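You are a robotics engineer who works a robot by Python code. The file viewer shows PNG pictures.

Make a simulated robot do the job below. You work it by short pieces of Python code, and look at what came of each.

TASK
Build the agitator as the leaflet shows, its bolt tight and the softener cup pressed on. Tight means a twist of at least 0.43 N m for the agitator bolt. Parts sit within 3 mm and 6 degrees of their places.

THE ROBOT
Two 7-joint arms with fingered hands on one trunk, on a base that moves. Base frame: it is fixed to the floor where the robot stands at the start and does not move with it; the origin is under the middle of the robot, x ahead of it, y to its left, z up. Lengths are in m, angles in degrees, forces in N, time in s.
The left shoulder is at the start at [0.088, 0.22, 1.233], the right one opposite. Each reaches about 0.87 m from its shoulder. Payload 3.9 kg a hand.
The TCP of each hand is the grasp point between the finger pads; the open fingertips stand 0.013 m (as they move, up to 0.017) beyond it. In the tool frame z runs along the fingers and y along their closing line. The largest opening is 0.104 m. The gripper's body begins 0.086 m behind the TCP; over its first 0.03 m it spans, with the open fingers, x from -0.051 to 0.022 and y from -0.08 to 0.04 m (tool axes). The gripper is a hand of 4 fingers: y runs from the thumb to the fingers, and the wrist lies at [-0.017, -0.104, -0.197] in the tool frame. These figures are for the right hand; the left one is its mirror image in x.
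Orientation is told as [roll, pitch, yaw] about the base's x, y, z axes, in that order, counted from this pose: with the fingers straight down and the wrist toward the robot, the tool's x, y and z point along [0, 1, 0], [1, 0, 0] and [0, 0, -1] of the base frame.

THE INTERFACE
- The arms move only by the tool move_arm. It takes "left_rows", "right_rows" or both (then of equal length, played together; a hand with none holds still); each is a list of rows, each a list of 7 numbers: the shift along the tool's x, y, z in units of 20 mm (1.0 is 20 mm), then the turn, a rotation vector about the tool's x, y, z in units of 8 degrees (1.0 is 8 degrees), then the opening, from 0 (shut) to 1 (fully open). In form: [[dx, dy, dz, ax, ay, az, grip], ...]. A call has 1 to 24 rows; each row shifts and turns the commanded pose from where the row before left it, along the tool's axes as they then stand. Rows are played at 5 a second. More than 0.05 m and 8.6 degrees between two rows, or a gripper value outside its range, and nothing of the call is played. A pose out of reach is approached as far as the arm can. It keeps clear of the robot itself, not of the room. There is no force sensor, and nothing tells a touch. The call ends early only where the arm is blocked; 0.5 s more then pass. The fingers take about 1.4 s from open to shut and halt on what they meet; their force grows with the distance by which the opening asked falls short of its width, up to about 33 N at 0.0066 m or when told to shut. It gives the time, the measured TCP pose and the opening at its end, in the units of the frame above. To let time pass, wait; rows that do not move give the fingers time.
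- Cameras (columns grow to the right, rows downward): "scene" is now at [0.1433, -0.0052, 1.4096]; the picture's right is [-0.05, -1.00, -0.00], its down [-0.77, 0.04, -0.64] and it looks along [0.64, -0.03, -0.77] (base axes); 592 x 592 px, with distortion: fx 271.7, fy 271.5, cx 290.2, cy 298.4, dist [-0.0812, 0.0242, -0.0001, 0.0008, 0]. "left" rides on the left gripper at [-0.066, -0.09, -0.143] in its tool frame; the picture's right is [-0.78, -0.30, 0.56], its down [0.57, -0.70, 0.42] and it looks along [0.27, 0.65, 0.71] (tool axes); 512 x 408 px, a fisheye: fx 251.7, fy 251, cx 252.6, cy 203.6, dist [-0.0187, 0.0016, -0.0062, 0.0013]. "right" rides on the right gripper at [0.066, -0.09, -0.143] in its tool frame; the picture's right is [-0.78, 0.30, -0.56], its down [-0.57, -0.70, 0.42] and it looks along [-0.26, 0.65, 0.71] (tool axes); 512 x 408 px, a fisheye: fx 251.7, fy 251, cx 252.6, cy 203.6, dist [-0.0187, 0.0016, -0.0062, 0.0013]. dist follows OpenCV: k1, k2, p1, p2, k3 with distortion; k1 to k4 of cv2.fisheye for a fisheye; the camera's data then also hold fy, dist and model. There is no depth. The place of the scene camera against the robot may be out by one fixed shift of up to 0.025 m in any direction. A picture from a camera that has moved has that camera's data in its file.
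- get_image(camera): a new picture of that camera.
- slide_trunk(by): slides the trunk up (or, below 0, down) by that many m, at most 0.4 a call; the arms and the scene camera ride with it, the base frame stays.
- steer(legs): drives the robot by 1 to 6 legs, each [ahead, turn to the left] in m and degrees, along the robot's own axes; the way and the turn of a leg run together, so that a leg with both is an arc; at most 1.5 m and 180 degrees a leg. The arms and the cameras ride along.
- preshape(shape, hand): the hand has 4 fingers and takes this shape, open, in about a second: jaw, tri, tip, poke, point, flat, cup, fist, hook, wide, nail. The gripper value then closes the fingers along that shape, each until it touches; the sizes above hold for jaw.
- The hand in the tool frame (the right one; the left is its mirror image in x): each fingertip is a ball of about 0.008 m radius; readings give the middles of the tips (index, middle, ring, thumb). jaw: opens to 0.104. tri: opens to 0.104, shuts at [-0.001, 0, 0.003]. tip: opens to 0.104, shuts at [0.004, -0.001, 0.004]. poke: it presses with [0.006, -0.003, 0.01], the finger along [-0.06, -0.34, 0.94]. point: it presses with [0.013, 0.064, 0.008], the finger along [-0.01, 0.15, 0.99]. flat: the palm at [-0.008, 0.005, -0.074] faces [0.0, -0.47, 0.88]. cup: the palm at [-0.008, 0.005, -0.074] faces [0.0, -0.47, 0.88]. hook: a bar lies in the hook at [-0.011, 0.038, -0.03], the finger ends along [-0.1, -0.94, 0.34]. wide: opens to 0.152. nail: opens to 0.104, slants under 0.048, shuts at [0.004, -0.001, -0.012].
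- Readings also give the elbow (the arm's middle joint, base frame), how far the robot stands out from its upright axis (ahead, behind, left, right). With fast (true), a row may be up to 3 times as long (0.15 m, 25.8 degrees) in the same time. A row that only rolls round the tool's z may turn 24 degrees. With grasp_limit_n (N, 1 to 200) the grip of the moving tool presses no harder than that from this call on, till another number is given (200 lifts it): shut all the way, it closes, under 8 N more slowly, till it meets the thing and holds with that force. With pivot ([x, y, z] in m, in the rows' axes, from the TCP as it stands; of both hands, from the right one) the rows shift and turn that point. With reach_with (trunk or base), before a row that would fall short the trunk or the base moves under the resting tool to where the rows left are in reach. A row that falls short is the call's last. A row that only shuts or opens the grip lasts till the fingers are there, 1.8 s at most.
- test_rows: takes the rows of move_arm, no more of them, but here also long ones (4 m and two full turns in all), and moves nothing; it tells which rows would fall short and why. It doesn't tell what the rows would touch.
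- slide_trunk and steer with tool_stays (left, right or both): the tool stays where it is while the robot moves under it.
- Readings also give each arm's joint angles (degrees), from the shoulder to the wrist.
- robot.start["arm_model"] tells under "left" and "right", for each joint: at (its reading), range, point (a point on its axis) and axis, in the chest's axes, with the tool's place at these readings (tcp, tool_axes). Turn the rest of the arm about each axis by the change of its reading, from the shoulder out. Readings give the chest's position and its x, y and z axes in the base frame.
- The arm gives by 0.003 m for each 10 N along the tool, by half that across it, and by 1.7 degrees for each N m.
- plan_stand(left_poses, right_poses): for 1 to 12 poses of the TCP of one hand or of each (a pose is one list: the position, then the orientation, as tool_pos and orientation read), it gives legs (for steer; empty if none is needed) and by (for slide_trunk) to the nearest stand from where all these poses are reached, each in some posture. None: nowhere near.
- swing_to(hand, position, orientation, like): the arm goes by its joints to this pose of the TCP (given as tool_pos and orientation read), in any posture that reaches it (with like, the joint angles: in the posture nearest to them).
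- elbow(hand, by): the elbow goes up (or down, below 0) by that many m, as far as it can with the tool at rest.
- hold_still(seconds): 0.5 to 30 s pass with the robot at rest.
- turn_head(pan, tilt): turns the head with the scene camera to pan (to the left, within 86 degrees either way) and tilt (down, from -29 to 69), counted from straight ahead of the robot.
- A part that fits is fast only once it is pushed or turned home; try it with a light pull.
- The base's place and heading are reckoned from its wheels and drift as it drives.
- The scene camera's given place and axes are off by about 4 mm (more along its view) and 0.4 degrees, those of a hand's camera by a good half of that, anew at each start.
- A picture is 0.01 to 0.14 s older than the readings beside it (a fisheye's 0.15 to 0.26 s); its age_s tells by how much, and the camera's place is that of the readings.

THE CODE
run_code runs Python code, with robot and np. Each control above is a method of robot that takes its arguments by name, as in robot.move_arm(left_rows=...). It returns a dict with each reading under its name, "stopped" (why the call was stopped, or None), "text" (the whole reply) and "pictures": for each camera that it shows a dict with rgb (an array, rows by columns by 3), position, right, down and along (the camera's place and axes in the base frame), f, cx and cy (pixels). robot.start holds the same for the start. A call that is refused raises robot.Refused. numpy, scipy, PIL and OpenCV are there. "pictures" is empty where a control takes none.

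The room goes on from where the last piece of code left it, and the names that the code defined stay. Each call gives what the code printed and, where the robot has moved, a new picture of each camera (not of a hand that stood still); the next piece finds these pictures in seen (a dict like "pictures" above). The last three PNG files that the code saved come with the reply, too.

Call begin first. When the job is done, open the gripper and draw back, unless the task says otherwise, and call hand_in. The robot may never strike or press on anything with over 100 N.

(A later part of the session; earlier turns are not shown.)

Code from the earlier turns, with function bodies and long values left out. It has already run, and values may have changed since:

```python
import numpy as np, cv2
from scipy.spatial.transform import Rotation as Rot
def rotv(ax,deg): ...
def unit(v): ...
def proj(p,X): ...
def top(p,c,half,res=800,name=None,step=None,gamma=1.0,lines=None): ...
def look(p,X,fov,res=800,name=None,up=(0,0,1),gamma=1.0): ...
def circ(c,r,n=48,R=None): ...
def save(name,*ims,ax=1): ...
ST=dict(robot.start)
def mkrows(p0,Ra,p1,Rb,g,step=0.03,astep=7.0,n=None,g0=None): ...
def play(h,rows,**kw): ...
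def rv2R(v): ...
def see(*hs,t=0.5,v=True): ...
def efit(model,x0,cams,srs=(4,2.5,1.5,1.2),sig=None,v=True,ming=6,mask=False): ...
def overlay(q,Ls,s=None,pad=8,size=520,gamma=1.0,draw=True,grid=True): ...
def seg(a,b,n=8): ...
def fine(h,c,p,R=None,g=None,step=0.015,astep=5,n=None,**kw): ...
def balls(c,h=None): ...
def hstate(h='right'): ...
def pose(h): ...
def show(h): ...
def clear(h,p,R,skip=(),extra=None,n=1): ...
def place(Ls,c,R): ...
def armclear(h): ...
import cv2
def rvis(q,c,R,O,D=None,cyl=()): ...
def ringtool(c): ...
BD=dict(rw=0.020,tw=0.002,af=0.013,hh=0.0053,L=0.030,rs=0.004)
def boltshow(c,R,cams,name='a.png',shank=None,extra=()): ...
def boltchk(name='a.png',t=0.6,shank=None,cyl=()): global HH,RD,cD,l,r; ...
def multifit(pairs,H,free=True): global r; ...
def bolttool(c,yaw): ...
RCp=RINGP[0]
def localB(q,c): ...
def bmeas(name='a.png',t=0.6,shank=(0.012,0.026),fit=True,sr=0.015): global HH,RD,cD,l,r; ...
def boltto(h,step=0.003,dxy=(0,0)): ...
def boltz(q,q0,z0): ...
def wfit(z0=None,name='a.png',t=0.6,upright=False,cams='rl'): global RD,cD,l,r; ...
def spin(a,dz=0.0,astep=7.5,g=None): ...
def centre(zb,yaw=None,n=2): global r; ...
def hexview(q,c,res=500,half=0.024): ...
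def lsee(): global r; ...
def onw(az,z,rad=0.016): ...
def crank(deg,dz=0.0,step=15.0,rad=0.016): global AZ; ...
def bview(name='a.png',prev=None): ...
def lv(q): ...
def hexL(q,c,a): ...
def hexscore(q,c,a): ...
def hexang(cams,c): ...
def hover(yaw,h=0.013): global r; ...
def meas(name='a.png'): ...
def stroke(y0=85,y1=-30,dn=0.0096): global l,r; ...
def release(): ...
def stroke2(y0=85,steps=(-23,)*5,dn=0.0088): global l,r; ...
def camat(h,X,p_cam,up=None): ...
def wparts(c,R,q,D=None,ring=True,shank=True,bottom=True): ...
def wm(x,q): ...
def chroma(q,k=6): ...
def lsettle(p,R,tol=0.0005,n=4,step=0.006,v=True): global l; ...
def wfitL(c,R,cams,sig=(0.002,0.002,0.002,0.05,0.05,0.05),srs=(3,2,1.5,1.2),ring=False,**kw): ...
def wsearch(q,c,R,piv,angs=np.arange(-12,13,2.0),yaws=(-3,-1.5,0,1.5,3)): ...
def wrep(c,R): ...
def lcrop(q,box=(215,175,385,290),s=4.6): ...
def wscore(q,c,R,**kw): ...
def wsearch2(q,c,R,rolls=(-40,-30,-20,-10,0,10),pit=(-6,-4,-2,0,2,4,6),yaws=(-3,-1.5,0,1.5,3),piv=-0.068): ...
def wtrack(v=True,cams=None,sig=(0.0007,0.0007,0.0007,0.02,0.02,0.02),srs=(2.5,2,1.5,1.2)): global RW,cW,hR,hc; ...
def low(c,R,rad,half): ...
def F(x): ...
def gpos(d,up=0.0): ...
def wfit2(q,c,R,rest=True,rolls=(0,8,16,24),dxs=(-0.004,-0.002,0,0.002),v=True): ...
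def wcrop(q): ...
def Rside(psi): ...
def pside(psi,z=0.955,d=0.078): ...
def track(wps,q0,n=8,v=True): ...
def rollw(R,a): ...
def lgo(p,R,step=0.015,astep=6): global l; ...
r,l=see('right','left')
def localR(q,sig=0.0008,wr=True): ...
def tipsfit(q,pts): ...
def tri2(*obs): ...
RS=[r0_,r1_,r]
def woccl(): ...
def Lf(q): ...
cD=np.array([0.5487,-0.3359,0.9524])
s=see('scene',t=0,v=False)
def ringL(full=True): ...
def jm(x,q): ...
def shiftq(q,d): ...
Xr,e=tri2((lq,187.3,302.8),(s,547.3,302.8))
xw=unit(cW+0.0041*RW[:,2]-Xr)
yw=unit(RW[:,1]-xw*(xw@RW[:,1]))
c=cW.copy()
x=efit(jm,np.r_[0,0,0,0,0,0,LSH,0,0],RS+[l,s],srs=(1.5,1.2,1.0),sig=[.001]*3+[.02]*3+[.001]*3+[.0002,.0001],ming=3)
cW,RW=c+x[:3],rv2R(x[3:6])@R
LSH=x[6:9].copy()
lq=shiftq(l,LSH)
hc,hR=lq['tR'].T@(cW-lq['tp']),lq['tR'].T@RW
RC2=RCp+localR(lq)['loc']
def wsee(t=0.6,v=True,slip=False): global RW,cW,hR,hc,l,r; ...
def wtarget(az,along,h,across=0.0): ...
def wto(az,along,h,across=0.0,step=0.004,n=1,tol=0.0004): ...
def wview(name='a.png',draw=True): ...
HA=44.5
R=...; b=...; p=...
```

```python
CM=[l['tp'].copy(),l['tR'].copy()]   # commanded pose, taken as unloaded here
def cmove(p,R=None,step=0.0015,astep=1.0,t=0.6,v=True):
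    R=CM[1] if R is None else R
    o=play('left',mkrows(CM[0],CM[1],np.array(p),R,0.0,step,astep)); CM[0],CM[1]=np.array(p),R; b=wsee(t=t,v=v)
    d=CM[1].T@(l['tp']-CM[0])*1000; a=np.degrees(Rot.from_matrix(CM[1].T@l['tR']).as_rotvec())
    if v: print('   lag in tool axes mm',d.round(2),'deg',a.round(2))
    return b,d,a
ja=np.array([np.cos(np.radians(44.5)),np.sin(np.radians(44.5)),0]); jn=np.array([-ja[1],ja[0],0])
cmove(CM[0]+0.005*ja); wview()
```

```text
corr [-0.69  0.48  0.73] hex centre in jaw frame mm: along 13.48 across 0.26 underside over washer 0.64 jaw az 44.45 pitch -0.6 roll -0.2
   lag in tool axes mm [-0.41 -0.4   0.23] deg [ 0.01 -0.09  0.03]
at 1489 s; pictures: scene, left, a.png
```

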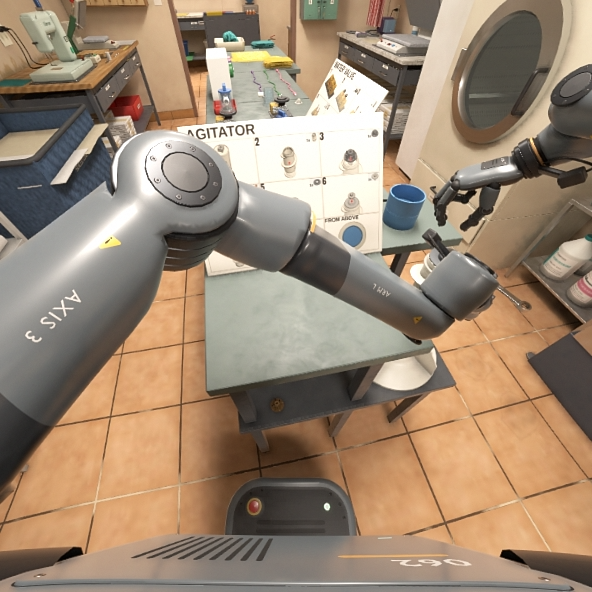

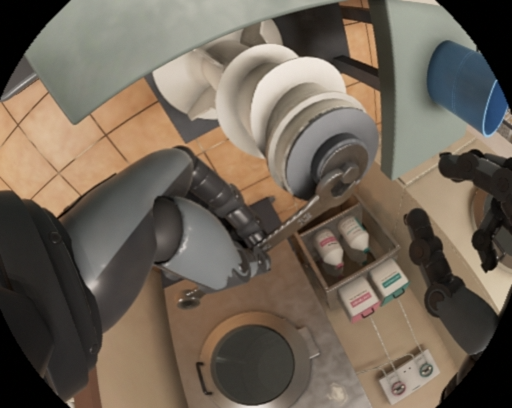

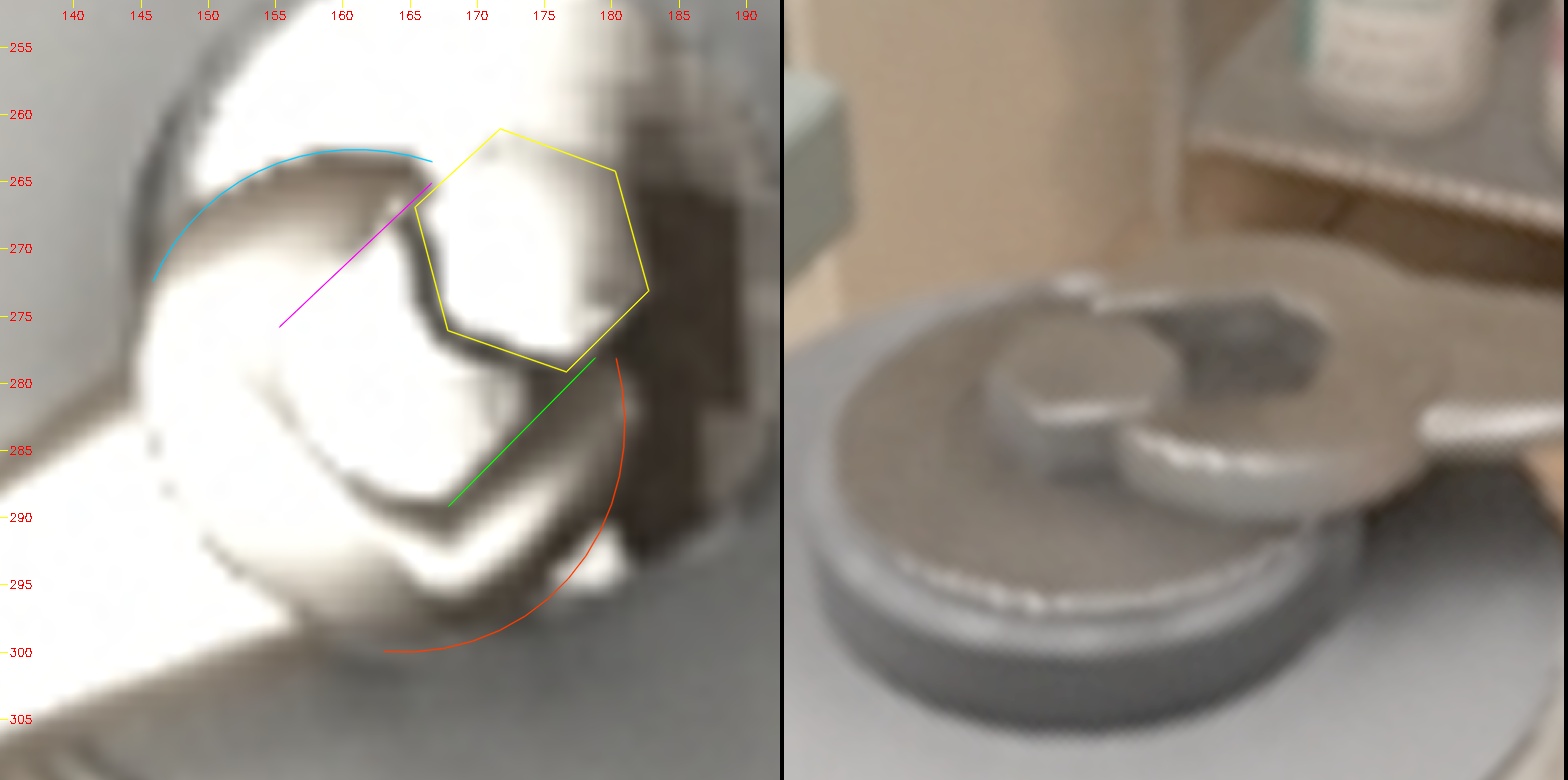

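```python
cmove(CM[0]+0.005*ja-[0,0,0.0003]); cmove(CM[0]+0.005*ja); hstate('left'); wview()
```

```text
corr [-1.13  0.01  0.98] hex centre in jaw frame mm: along 8.92 across 0.26 underside over washer 0.34 jaw az 44.47 pitch -0.6 roll -0.2
   lag in tool axes mm [ 0.   -0.45  0.38] deg [ 0.02 -0.11  0.01]
corr [-1.49  0.48  0.7 ] hex centre in jaw frame mm: along 2.97 across 0.30 underside over washer 0.83 jaw az 44.42 pitch -0.6 roll -0.2
   lag in tool axes mm [-0.95 -0.93  0.07] deg [ 0.01 -0.06 -0.02]
t 1492.7 gap 0.0 tips mm [[-7.3, 6.7, 3.7], [10.5, 6.6, 3.3], [30.5, -4.1, -65.6], [0.3, -7.0, 3.1]]
at 1493 s; pictures: scene, left, a.png
```

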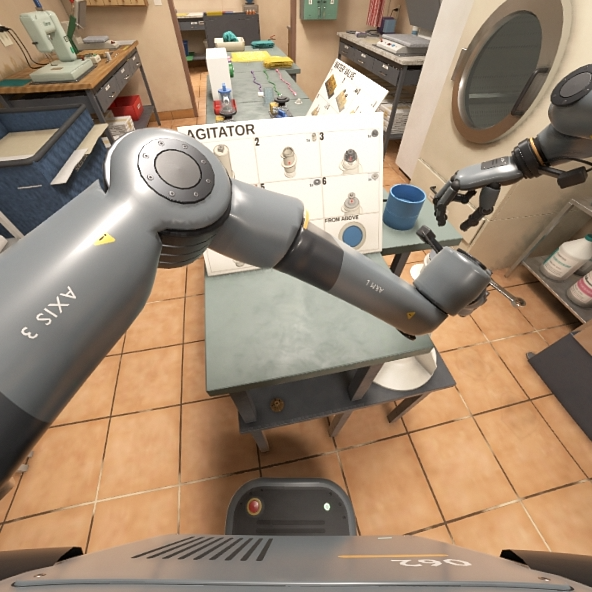

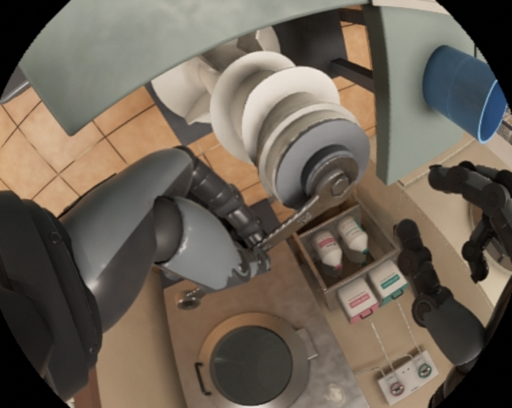

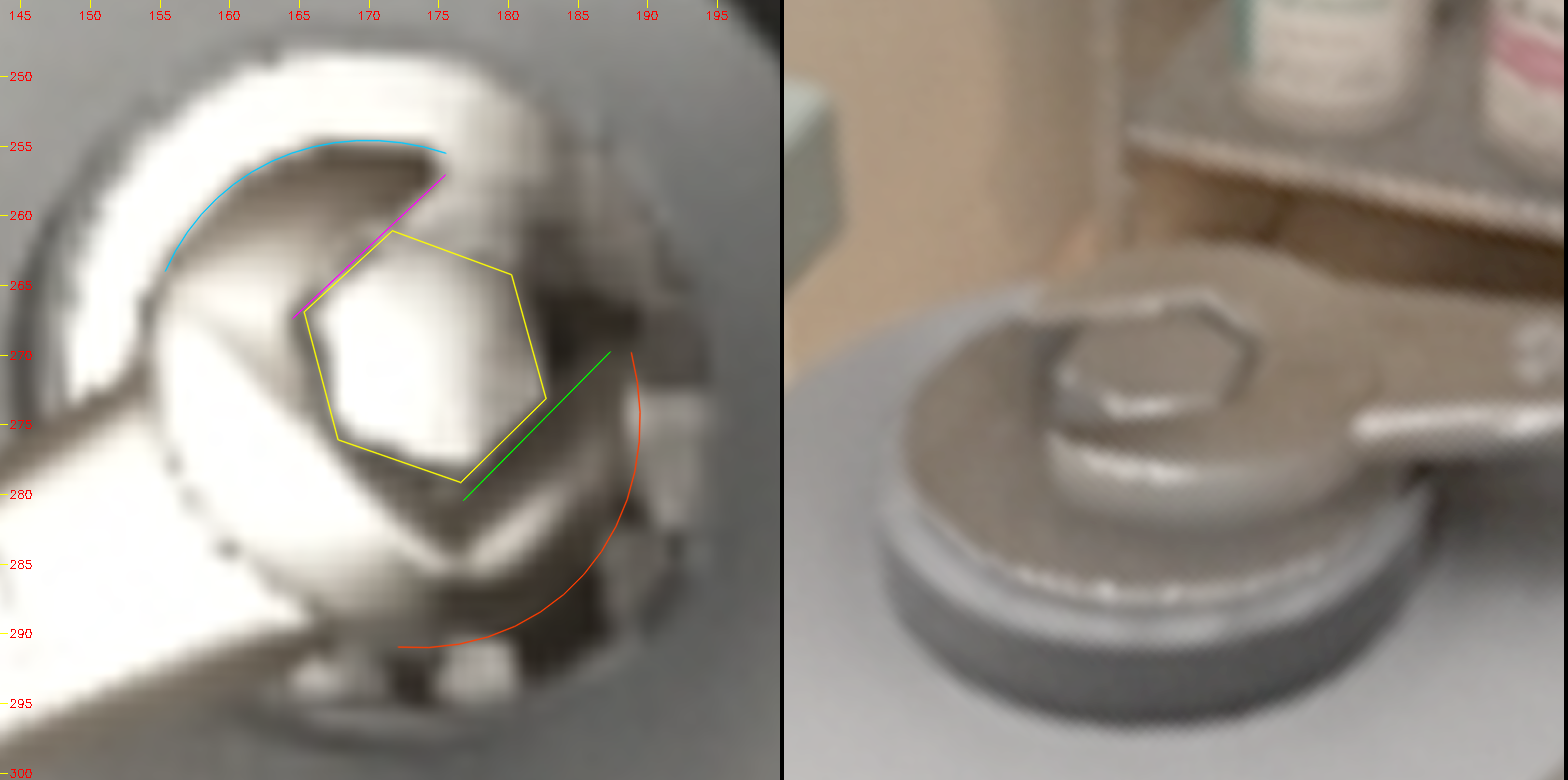

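```python
def shankaz(q=None):
    """azimuth of the shank from its two edges in the right camera, the head held on the bolt"""
    q=r if q is None else q
    Ls=[seg(np.array([-0.058,s_*0.0068-0.0006,0.001]),np.array([-0.03,s_*0.0079-0.0007,0.001]),18) for s_ in (1,-1)]
    def m(x,qq): Rz=rotv([0,0,1],np.degrees(x[0])); return [cD+(P_-cD)@Rz.T for P_ in place([L+[0,np.sign(L[0,1])*x[1],0] for L in Ls],cW,RW)]
    x=efit(m,[0,0],[q],srs=(3,2,1.5),sig=(0.05,0.001),ming=4,v=False); return np.degrees(np.arctan2(RW[1,0],RW[0,0])+x[0])
TL=[]; TURN=[0.0]; l_on=l; r_on=r
def turn(a,v=False):
    Rz=rotv([0,0,1],a); ax=cD*[1,1,0]; b,d,an=cmove(ax+Rz@(CM[0]-ax),Rz@CM[1],step=0.001,astep=0.7,t=0.8,v=False); TURN[0]+=a
    pr,Rr=pose('left'); dr=CM[1].T@(pr-CM[0])*1000
    T=d[2]/0.3*0.0775-an[1]/1.7
    TL.append((TURN[0],d[2],dr[2],an[1],shankaz(),l,r))
    print('cmd %.1f'%TURN[0],'lag mm',d.round(2),'read',dr.round(2),'deg',an.round(2),'shank az %.1f'%TL[-1][4],'hex in jaw',(b[:2]*1000).round(1),'h %.1f'%((cW[2]-0.00275-cD[2])*1000),'T~%.2f'%T)
    return T
print(shankaz())
for i in range(6):
    T=turn(-2)
    if T>0.6: break
hstate('left'); show('left')
HA=44.5+TURN[0]; wview()
```

```text
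29.95811311011327
cmd -2.0 lag mm [-1.12  0.23 -0.24] read [-3.49 -0.72  0.58] deg [-0.01  0.04 -0.01] shank az 27.7 hex in jaw [2.7 0.2] h -0.3 T~-0.09
cmd -4.0 lag mm [-1.02 -1.25  0.29] read [-3.2  -0.4   2.15] deg [-0.12 -0.32 -0.21] shank az 26.4 hex in jaw [2.9 0.2] h 0.9 T~0.26
cmd -6.0 lag mm [-1.07 -1.12  0.8 ] read [-3.09 -1.11  2.34] deg [-0.05 -0.26  0.01] shank az 24.3 hex in jaw [3.  0.8] h 1.1 T~0.36
cmd -8.0 lag mm [-0.98 -1.58  0.46] read [-3.19 -0.43  2.84] deg [-0.18 -0.23  0.02] shank az 22.8 hex in jaw [3.  0.5] h 1.5 T~0.26
cmd -10.0 lag mm [-1.47  1.26  3.73] read [-3.44  0.65  3.64] deg [-0.21 -0.02 -0.15] shank az 19.7 hex in jaw [3.3 3.9] h -1.7 T~0.98
t 1501.6 gap 0.0 tips mm [[-7.6, 6.8, 2.8], [11.9, 6.9, 3.9], [30.5, -4.1, -65.6], [0.3, -7.0, 3.1]]
left pos [ 0.4793 -0.3644  0.9562] ori [-41.2  86.4  67.2] gap 0.0 q [105.6, 7.8, -108.9, 84.8, 37.3, -14.9, -100.2] elb [0.34  0.124 1.217] t 1501.6
at 1502 s; pictures: scene, left, a.png
```

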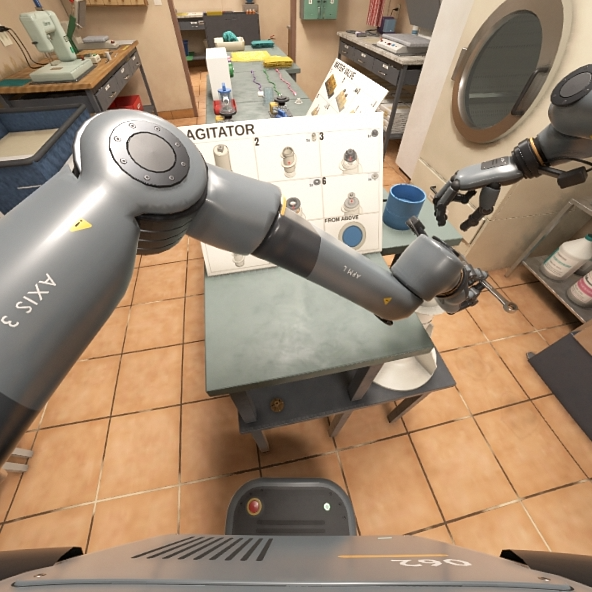

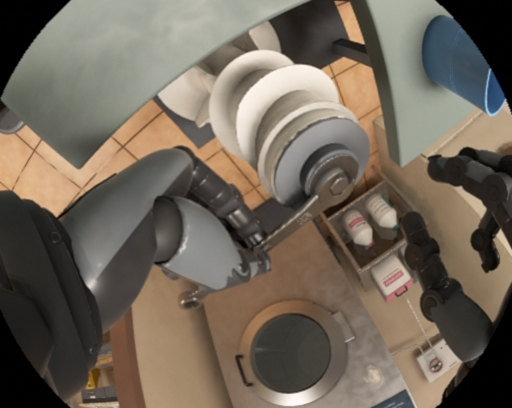

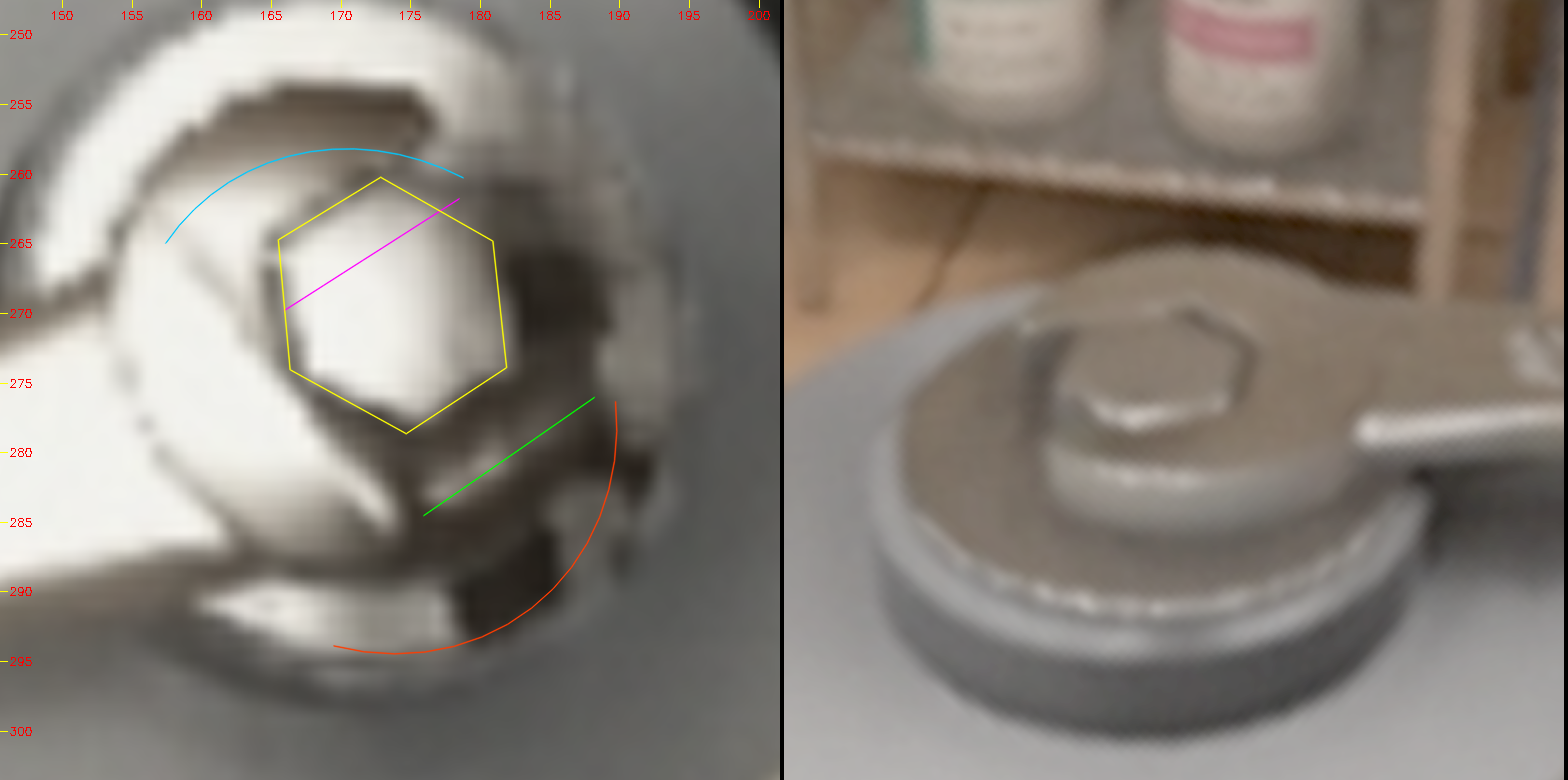

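```python
def rect(q,az,u,v,z,res=0.0002):
    """picture rectified in a frame that turns about the bolt: u outward along the handle, v sideways (+ = lagging)"""
    e1=-np.array([np.cos(np.radians(az)),np.sin(np.radians(az)),0]); e2=np.array([-e1[1],e1[0],0])
    U,V=np.meshgrid(np.arange(u[0],u[1],res),np.arange(v[0],v[1],res)); X=cD*[1,1,0]+U[...,None]*e1+V[...,None]*e2+[0,0,z]
    uv=np.array(proj(q,X.reshape(-1,3)),np.float32)[:,:2].reshape(*U.shape,2); return cv2.remap(q['rgb'],uv[...,0].copy(),uv[...,1].copy(),cv2.INTER_CUBIC)
rows_=[rect(q,30+a,(-0.022,0.115),(-0.035,0.017),0.9575) for a,q in [(0,r_on)]+[(t[0],t[6]) for t in TL]]
for im in rows_: im[int(0.035/0.0002),:]=[255,0,0]; im[:,int(0.022/0.0002)]=[255,0,0]
save('a.png',np.vstack([np.hstack(rows_[i:i+2]) for i in (0,2,4)]))
def ecc(A,B):
    f=lambda im:(lambda g:cv2.GaussianBlur(g,(0,0),2)-cv2.GaussianBlur(g,(0,0),14))(np.log(im.astype(np.float32).mean(2)+10))
    A,B=f(A),f(B); m=25; T=A[m:-m,m:-m]; R_=cv2.matchTemplate(B,T,cv2.TM_CCOEFF_NORMED); _,mx,_,(i,j)=cv2.minMaxLoc(R_); return (i-m)*0.2,(j-m)*0.2,round(mx,2)
for t in TL:
    print(t[0],'thumb (u,v) mm',ecc(rect(r_on,30,(0.064,0.092),(-0.05,-0.005),0.985),rect(t[6],30+t[0],(0.064,0.092),(-0.05,-0.005),0.985)),'shank',ecc(rect(r_on,30,(0.025,0.062),(-0.017,0.017),0.9575),rect(t[6],30+t[0],(0.025,0.062),(-0.017,0.017),0.9575)),'read lag z %.2f'%t[2])
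save('b.png',np.hstack([wcrop(l_on),wcrop(l)]))
```

```text
-2.0 thumb (u,v) mm (-0.2, -0.2, 0.99) shank (0.0, -0.2, 0.98) read lag z 0.58
-4.0 thumb (u,v) mm (0.2, 0.4, 0.98) shank (-0.2, 0.2, 0.98) read lag z 2.15
-6.0 thumb (u,v) mm (0.0, 1.0, 0.98) shank (-0.2, 0.6000000000000001, 0.96) read lag z 2.34
-8.0 thumb (u,v) mm (0.0, 1.2000000000000002, 0.97) shank (-0.4, 0.8, 0.96) read lag z 2.84
-10.0 thumb (u,v) mm (-0.4, 1.8, 0.96) shank (-0.4, 1.2000000000000002, 0.94) read lag z 3.64
at 1502 s; pictures: a.png, b.png
```

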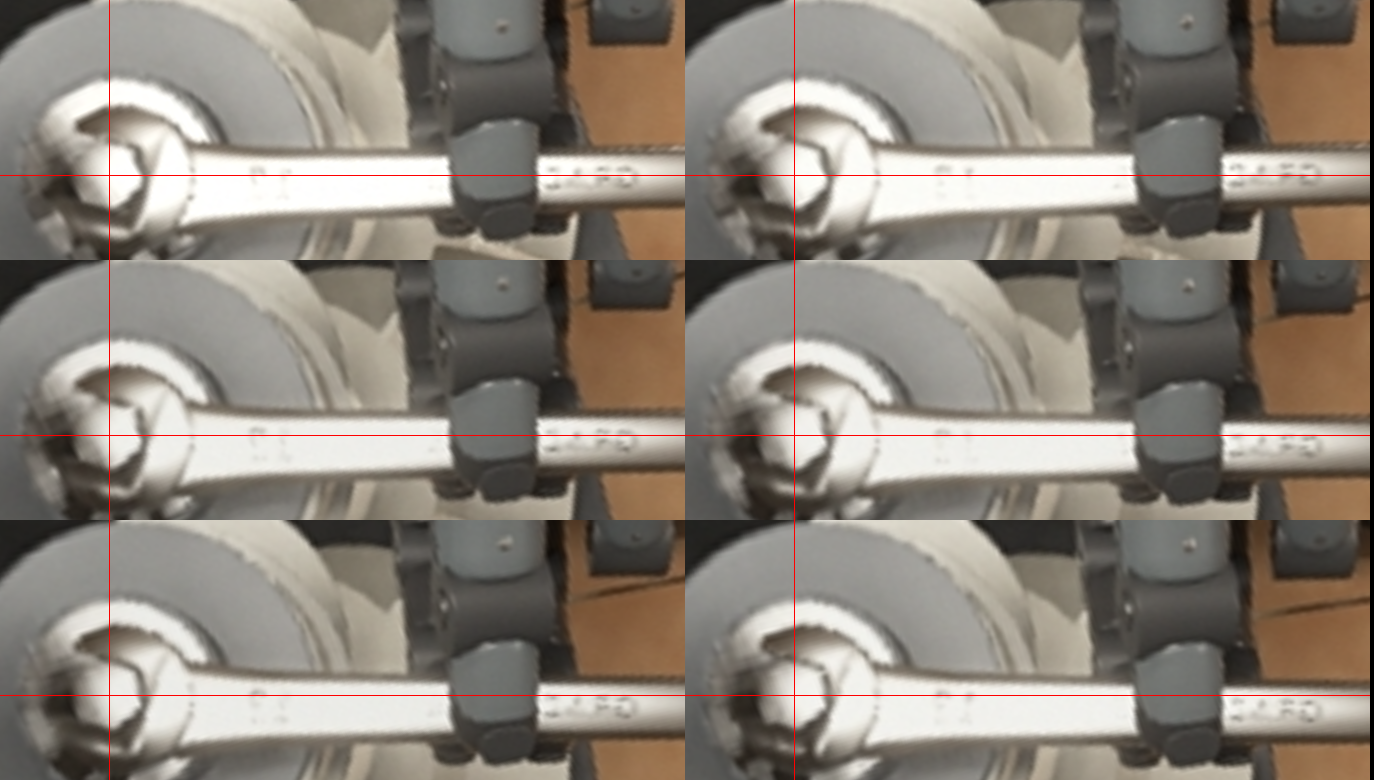

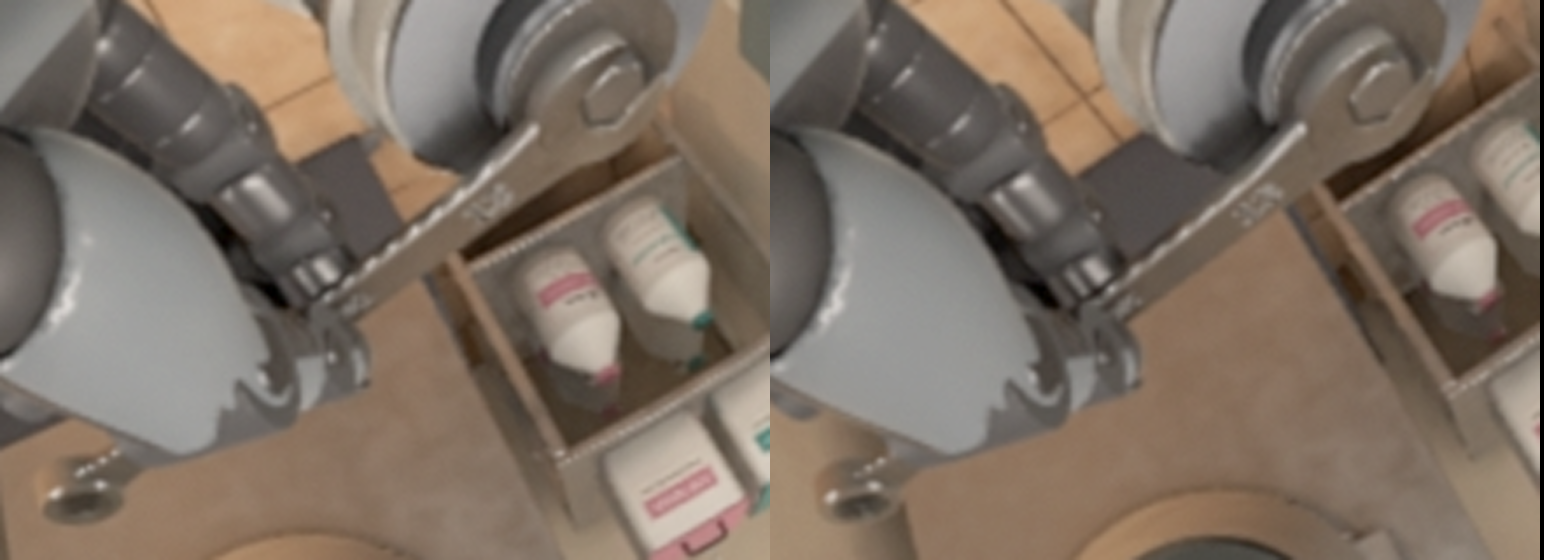

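```python
def ecc(A,B):
    f=lambda im:(lambda g:cv2.GaussianBlur(g,(0,0),2)-cv2.GaussianBlur(g,(0,0),14))(np.log(im.astype(np.float32).mean(2)+10))
    A,B=f(A),f(B); m=30; T=A[m:-m,m:-m]; R_=cv2.matchTemplate(B,T,cv2.TM_CCOEFF_NORMED); _,mx,_,(i,j)=cv2.minMaxLoc(R_)
    sp=lambda a,b,c:(a-c)/(2*(a-2*b+c))
    di=sp(*R_[j,i-1:i+2]) if 0<i<2*m else 0; dj=sp(*R_[j-1:j+2,i]) if 0<j<2*m else 0
    return round(float((i+di-m)*0.2),2),round(float((j+dj-m)*0.2),2),round(mx,2)
TL2=[]
def turn2(a):
    global r,l
    Rz=rotv([0,0,1],a); ax=cD*[1,1,0]; p,R=ax+Rz@(CM[0]-ax),Rz@CM[1]
    play('left',mkrows(CM[0],CM[1],p,R,0.0,0.001,0.7)); CM[0],CM[1]=p,R; TURN[0]+=a; r,l=see('right','left',t=0.8,v=False)
    pr,Rr=pose('left'); dr=CM[1].T@(pr-CM[0])*1000; an=np.degrees(Rot.from_matrix(CM[1].T@l['tR']).as_rotvec())
    th=ecc(rect(r_on,30,(0.063,0.093),(-0.051,-0.004),0.985),rect(r,30+TURN[0],(0.063,0.093),(-0.051,-0.004),0.985))
    sh=ecc(rect(r_on,30,(0.025,0.062),(-0.018,0.018),0.9575),rect(r,30+TURN[0],(0.025,0.062),(-0.018,0.018),0.9575))
    T=th[1]/0.3*0.0775-an[1]/1.7; TL2.append((TURN[0],th,sh,dr,an,l,r))
    print('cmd %.1f'%TURN[0],'thumb',th,'shank',sh,'read',dr.round(2),'deg',an.round(2),'T~%.2f'%T,'q6',ST['left_joint angles'][4:]); return T
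for i in range(3):
    T=turn2(-2)
    if T>0.85: break
hstate('left')
rows_=[rect(q,30+a,(-0.022,0.115),(-0.035,0.017),0.9575) for a,q in [(0,r_on)]+[(t[0],t[6]) for t in TL2]]
for im in rows_: im[int(0.035/0.0002),:]=[255,0,0]; im[:,int(0.022/0.0002)]=[255,0,0]
save('a.png',np.vstack(rows_),look(l,cD+[0,0,0.003],20,res=780,gamma=0.6))
```

```text
cmd -12.0 thumb (-0.3, 1.21, 0.95) shank (-0.54, 1.0, 0.93) read [-3.11 -0.42  2.59] deg [-0.02 -0.07  0.15] T~0.36 q6 [36.3, -13.0, -101.2]
cmd -14.0 thumb (-0.3, 2.11, 0.93) shank (-0.63, 1.68, 0.9) read [-4.31 -1.12  3.78] deg [-0.11 -0.34 -0.13] T~0.75 q6 [36.8, -10.2, -102.1]
cmd -16.0 thumb (-0.6, 2.4, 0.93) shank (-0.9, 1.9, 0.89) read [-3.91 -1.58  4.67] deg [-0.11  0.01  0.01] T~0.61 q6 [37.0, -7.1, -103.2]
t 1506.5 gap 0.0 tips mm [[-6.8, 8.1, 4.3], [11.9, 6.9, 3.9], [30.5, -4.1, -65.6], [0.3, -7.0, 3.1]]
at 1506 s; pictures: scene, left, a.png
```

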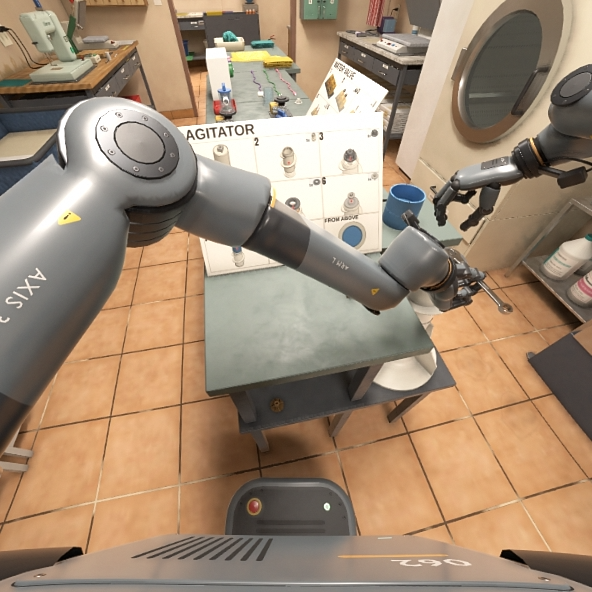

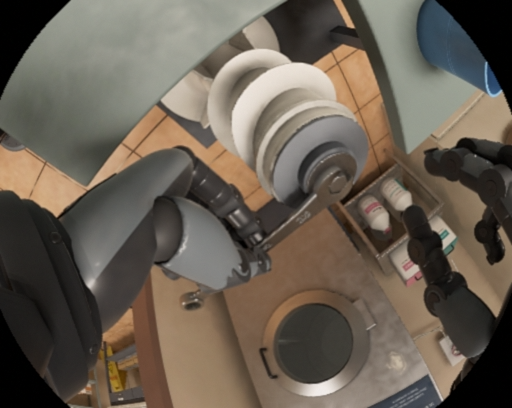

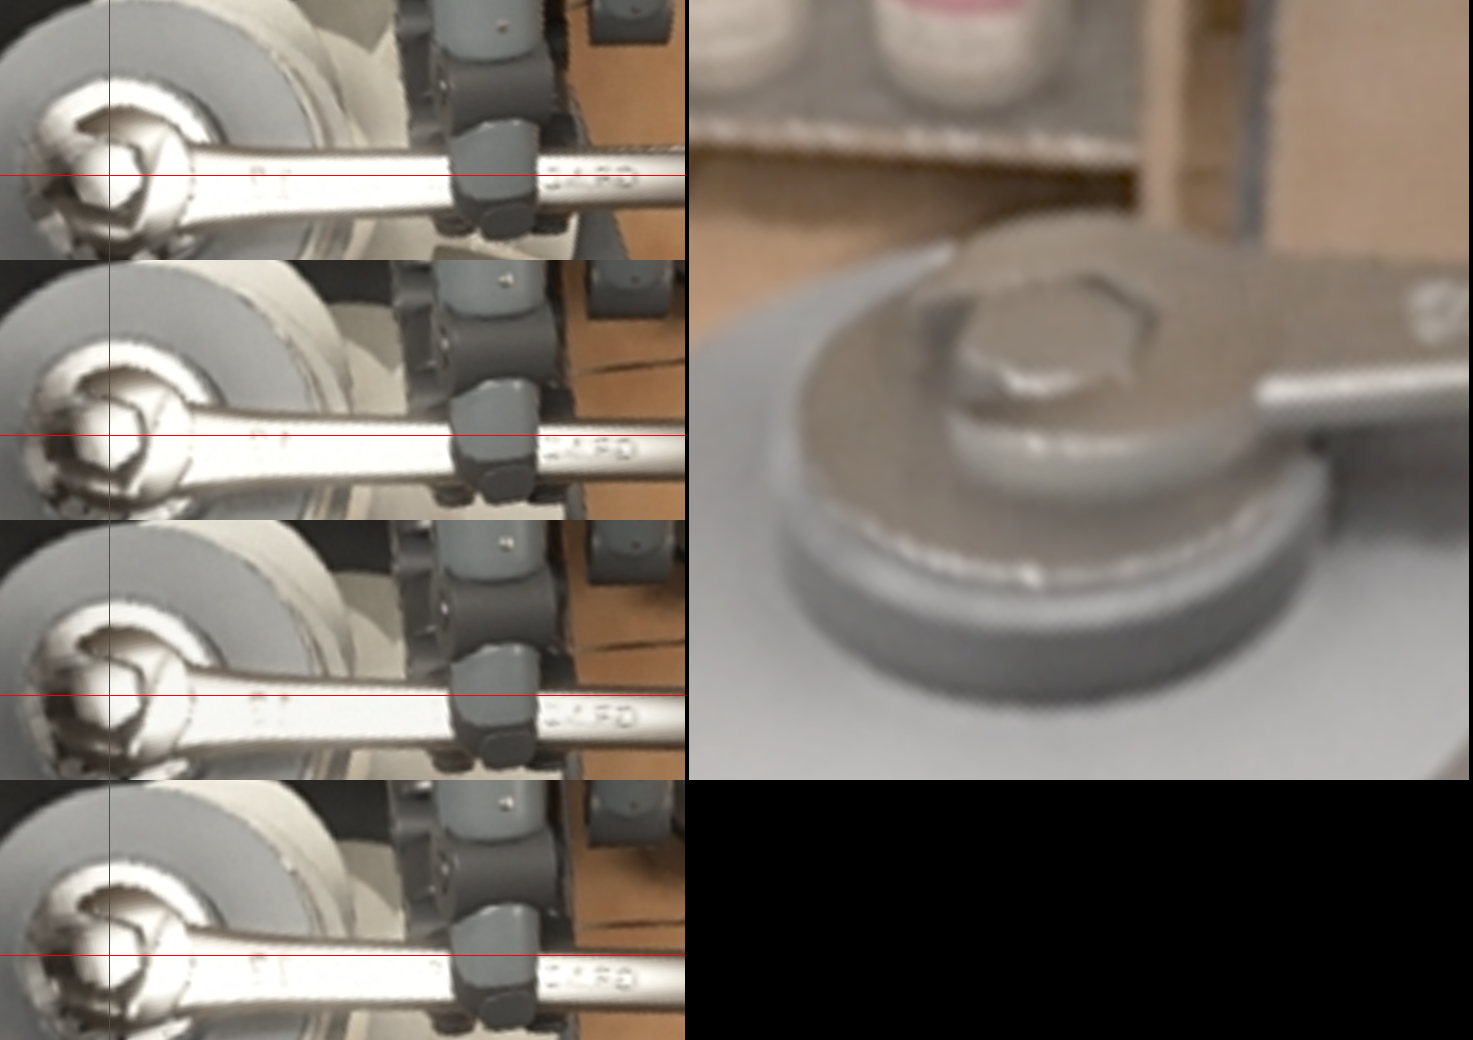

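```python
r_ld,l_ld,a_ld=r,l,TURN[0]; p_ld=pose('left')[0]; CMl=[CM[0].copy(),CM[1].copy()]
def turn3(a):
    turn2(a)
    th=ecc(rect(r_ld,30+a_ld,(0.063,0.093),(-0.051,-0.004),0.985),rect(r,30+TURN[0],(0.063,0.093),(-0.051,-0.004),0.985))
    sh=ecc(rect(r_ld,30+a_ld,(0.025,0.062),(-0.018,0.018),0.9575),rect(r,30+a_ld,(0.025,0.062),(-0.018,0.018),0.9575))
    print('     vs loaded: thumb lag change',th,' shank moved back %.2f deg'%np.degrees(sh[1]/43.5))
for i in range(6): turn3(1.0)
hstate('left')
```

```text
cmd -15.0 thumb (-0.54, 1.69, 0.94) shank (-0.72, 1.34, 0.91) read [-3.79 -1.45  3.88] deg [-0.27  0.12 -0.12] T~0.36 q6 [37.2, -8.1, -102.6]
     vs loaded: thumb lag change (0.06, -0.73, 0.99)  shank moved back 0.25 deg
cmd -14.0 thumb (-0.2, 0.54, 0.94) shank (-0.61, 0.73, 0.91) read [-3.12 -1.52  2.42] deg [-0.02 -0.16  0.  ] T~0.24 q6 [36.4, -10.3, -102.0]
     vs loaded: thumb lag change (0.4, -1.87, 0.99)  shank moved back 0.45 deg
cmd -13.0 thumb (-0.2, -0.15, 0.94) shank (-0.57, 0.29, 0.92) read [-2.69 -2.09  1.39] deg [-0.12  0.05 -0.07] T~-0.07 q6 [36.5, -11.2, -101.4]
     vs loaded: thumb lag change (0.4, -2.58, 0.99)  shank moved back 0.87 deg
cmd -12.0 thumb (-0.07, 0.27, 0.94) shank (-0.51, 0.5, 0.94) read [-5.03 -1.12  2.17] deg [-0.14  0.27 -0.09] T~-0.09 q6 [36.8, -11.9, -101.0]
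     vs loaded: thumb lag change (0.52, -2.15, 0.97)  shank moved back 2.20 deg
cmd -11.0 thumb (0.86, 0.59, 0.95) shank (-0.36, 0.71, 0.94) read [-2.44 -0.88  3.26] deg [-0.06 -0.2   0.12] T~0.27 q6 [36.4, -13.9, -100.2]
     vs loaded: thumb lag change (1.46, -1.84, 0.98)  shank moved back 3.50 deg
cmd -10.0 thumb (0.13, 0.62, 0.96) shank (-0.36, 0.58, 0.95) read [-3.9  -0.35  1.73] deg [-0.11  0.05  0.11] T~0.13 q6 [36.6, -14.8, -99.7]
     vs loaded: thumb lag change (0.73, -1.82, 0.97)  shank moved back 4.40 deg
t 1515.5 gap 0.0 tips mm [[-7.1, 6.8, 2.9], [11.9, 6.9, 3.9], [30.5, -4.1, -65.6], [0.3, -7.0, 3.1]]
at 1516 s; pictures: scene, left
```

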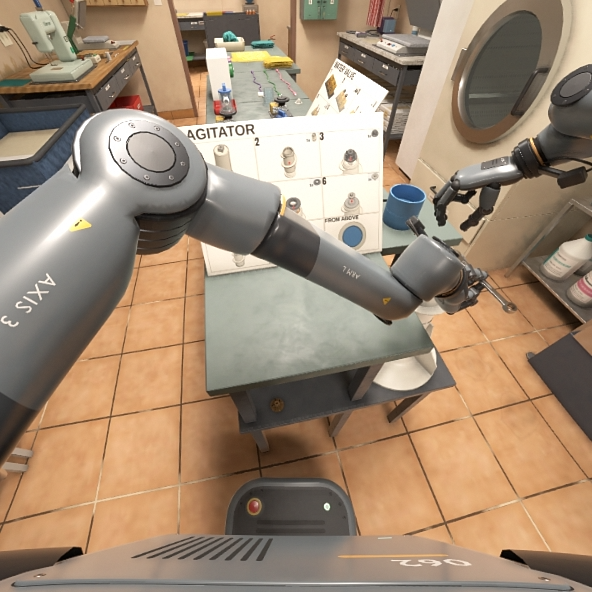

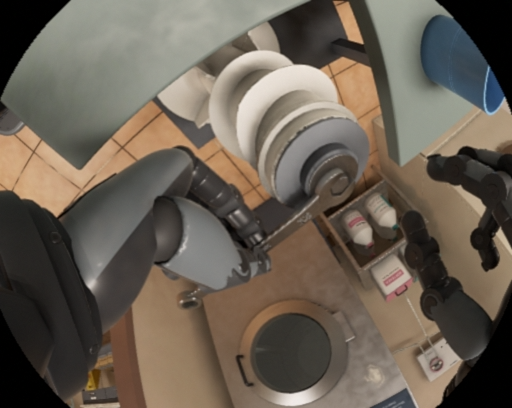

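```python
turn2(-3); turn2(-3)
for i in range(4):
    turn2(-2)
    if TL2[-1][1][1]-0.35>3.2: break
hstate('left'); print(armclear('left'))
rows_=[rect(q,30+a,(-0.022,0.115),(-0.035,0.017),0.9575) for a,q in [(t[0],t[6]) for t in TL2[-4:]]]
for im in rows_: im[int(0.035/0.0002),:]=[255,0,0]; im[:,int(0.022/0.0002)]=[255,0,0]
save('a.png',np.vstack(rows_),look(l,cD+[0,0,0.003],20,res=780,gamma=0.6))
```

```text
cmd -13.0 thumb (-0.47, 0.81, 0.95) shank (-0.58, 0.63, 0.93) read [-2.45 -2.26  2.66] deg [-0.2   0.1   0.14] T~0.15 q6 [36.6, -10.8, -101.4]
cmd -16.0 thumb (-0.46, 2.79, 0.93) shank (-0.78, 2.02, 0.89) read [-3.08 -1.51  4.69] deg [ 0.14 -0.05 -0.13] T~0.75 q6 [36.2, -7.1, -102.7]
cmd -18.0 thumb (-0.56, 3.12, 0.91) shank (-1.06, 2.34, 0.86) read [-3.66 -1.5   5.04] deg [ 0.05 -0.15  0.1 ] T~0.89 q6 [35.9, -4.8, -103.5]
cmd -20.0 thumb (-0.93, 3.06, 0.89) shank (-1.46, 2.44, 0.86) read [-3.47 -2.51  4.89] deg [-0.01 -0.03 -0.02] T~0.81 q6 [36.1, -1.5, -104.1]
cmd -22.0 thumb (-1.11, 4.08, 0.85) shank (-1.63, 3.06, 0.82) read [-2.9  -1.16  5.57] deg [-0.15 -0.14  0.37] T~1.14 q6 [35.7, 0.8, -105.0]
t 1524.8 gap 0.0 tips mm [[-6.8, 6.9, 3.3], [11.9, 6.9, 3.9], [30.5, -4.1, -65.6], [-1.2, -7.3, 2.8]]
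('bolt', 0.129)
at 1525 s; pictures: scene, left, a.png
```

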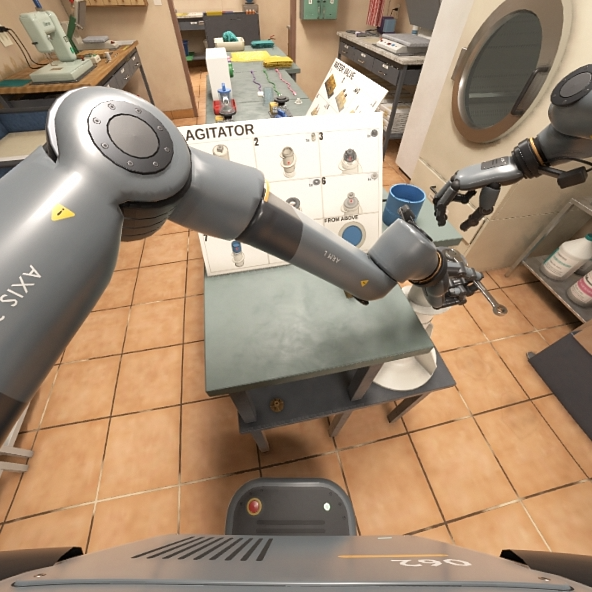

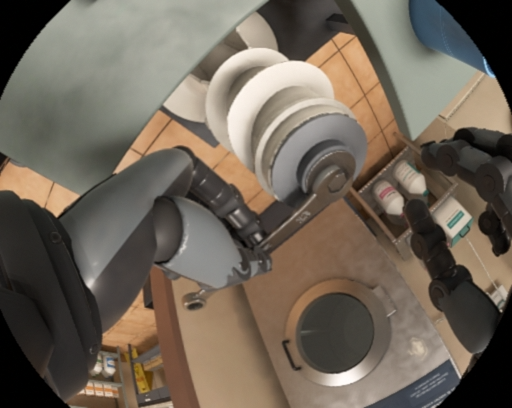

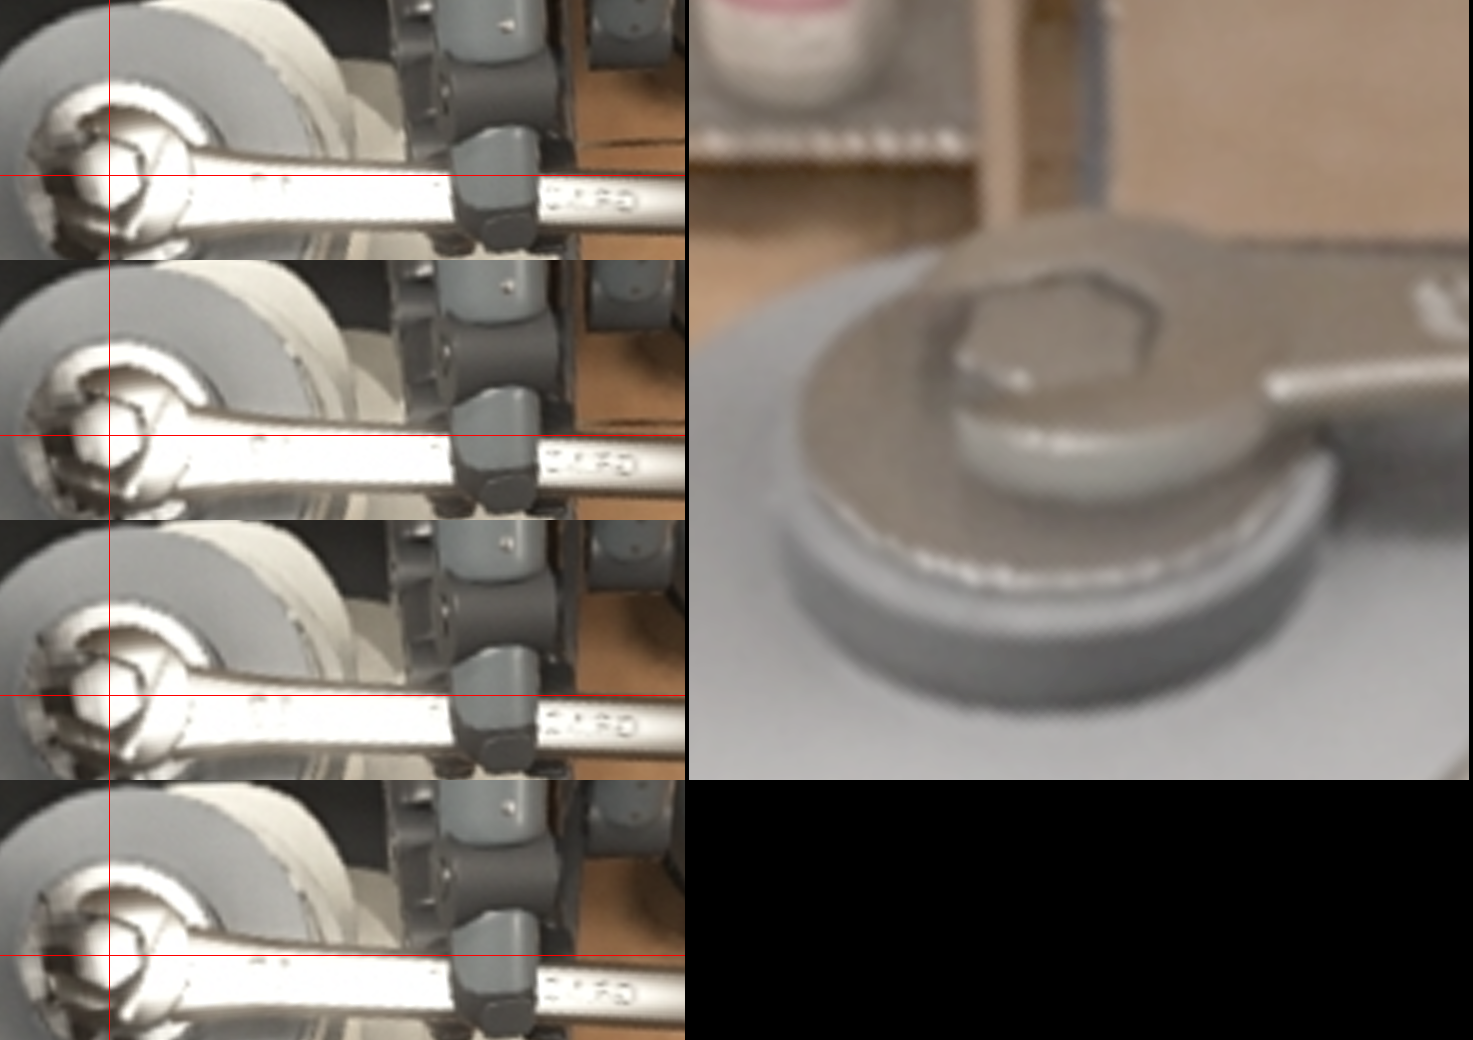

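```python
r_ld,l_ld,a_ld=r,l,TURN[0]
for a in (2,2,1,1): turn3(a)
hstate('left')
cW,RW=cD+[0,0,0.003]-rotv([0,0,1],30)@np.array([0.003,0,0]),rotv([0,0,1],15.5); print('shank az',shankaz())
save('a.png',top(r,cD+[0,0,0.0055],0.03,res=780,gamma=1.3),look(l,cD+[0,0,0.003],20,res=780,gamma=0.6))
```

```text
cmd -20.0 thumb (-0.73, 2.08, 0.86) shank (-1.33, 1.74, 0.88) read [-2.65 -0.67  3.14] deg [-0.22  0.01  0.18] T~0.53 q6 [35.8, -1.6, -104.0]
     vs loaded: thumb lag change (0.37, -2.01, 0.99)  shank moved back 0.22 deg
cmd -18.0 thumb (-0.5, 0.28, 0.89) shank (-1.18, 0.75, 0.89) read [-3.11 -1.19  1.9 ] deg [ 0.09  0.28 -0.01] T~-0.09 q6 [35.6, -4.2, -103.3]
     vs loaded: thumb lag change (0.59, -3.8, 0.98)  shank moved back 0.88 deg
cmd -17.0 thumb (-0.36, -0.16, 0.91) shank (-0.96, 0.47, 0.9) read [-2.35 -2.02  1.73] deg [ 0.01  0.43 -0.05] T~-0.29 q6 [35.7, -5.3, -102.8]
     vs loaded: thumb lag change (0.76, -4.27, 0.97)  shank moved back 1.54 deg
cmd -16.0 thumb (-0.28, 0.07, 0.92) shank (-0.87, 0.6, 0.92) read [-3.76 -0.    2.77] deg [-0.02  0.2  -0.1 ] T~-0.10 q6 [35.8, -6.6, -102.1]
     vs loaded: thumb lag change (0.84, -4.05, 0.95)  shank moved back 2.82 deg
t 1531.2 gap 0.0 tips mm [[-6.8, 6.9, 3.3], [11.9, 6.9, 3.9], [30.5, -4.1, -65.6], [-0.1, -6.7, 3.7]]
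shank az 14.062928353350635
at 1531 s; pictures: scene, left, a.png
```

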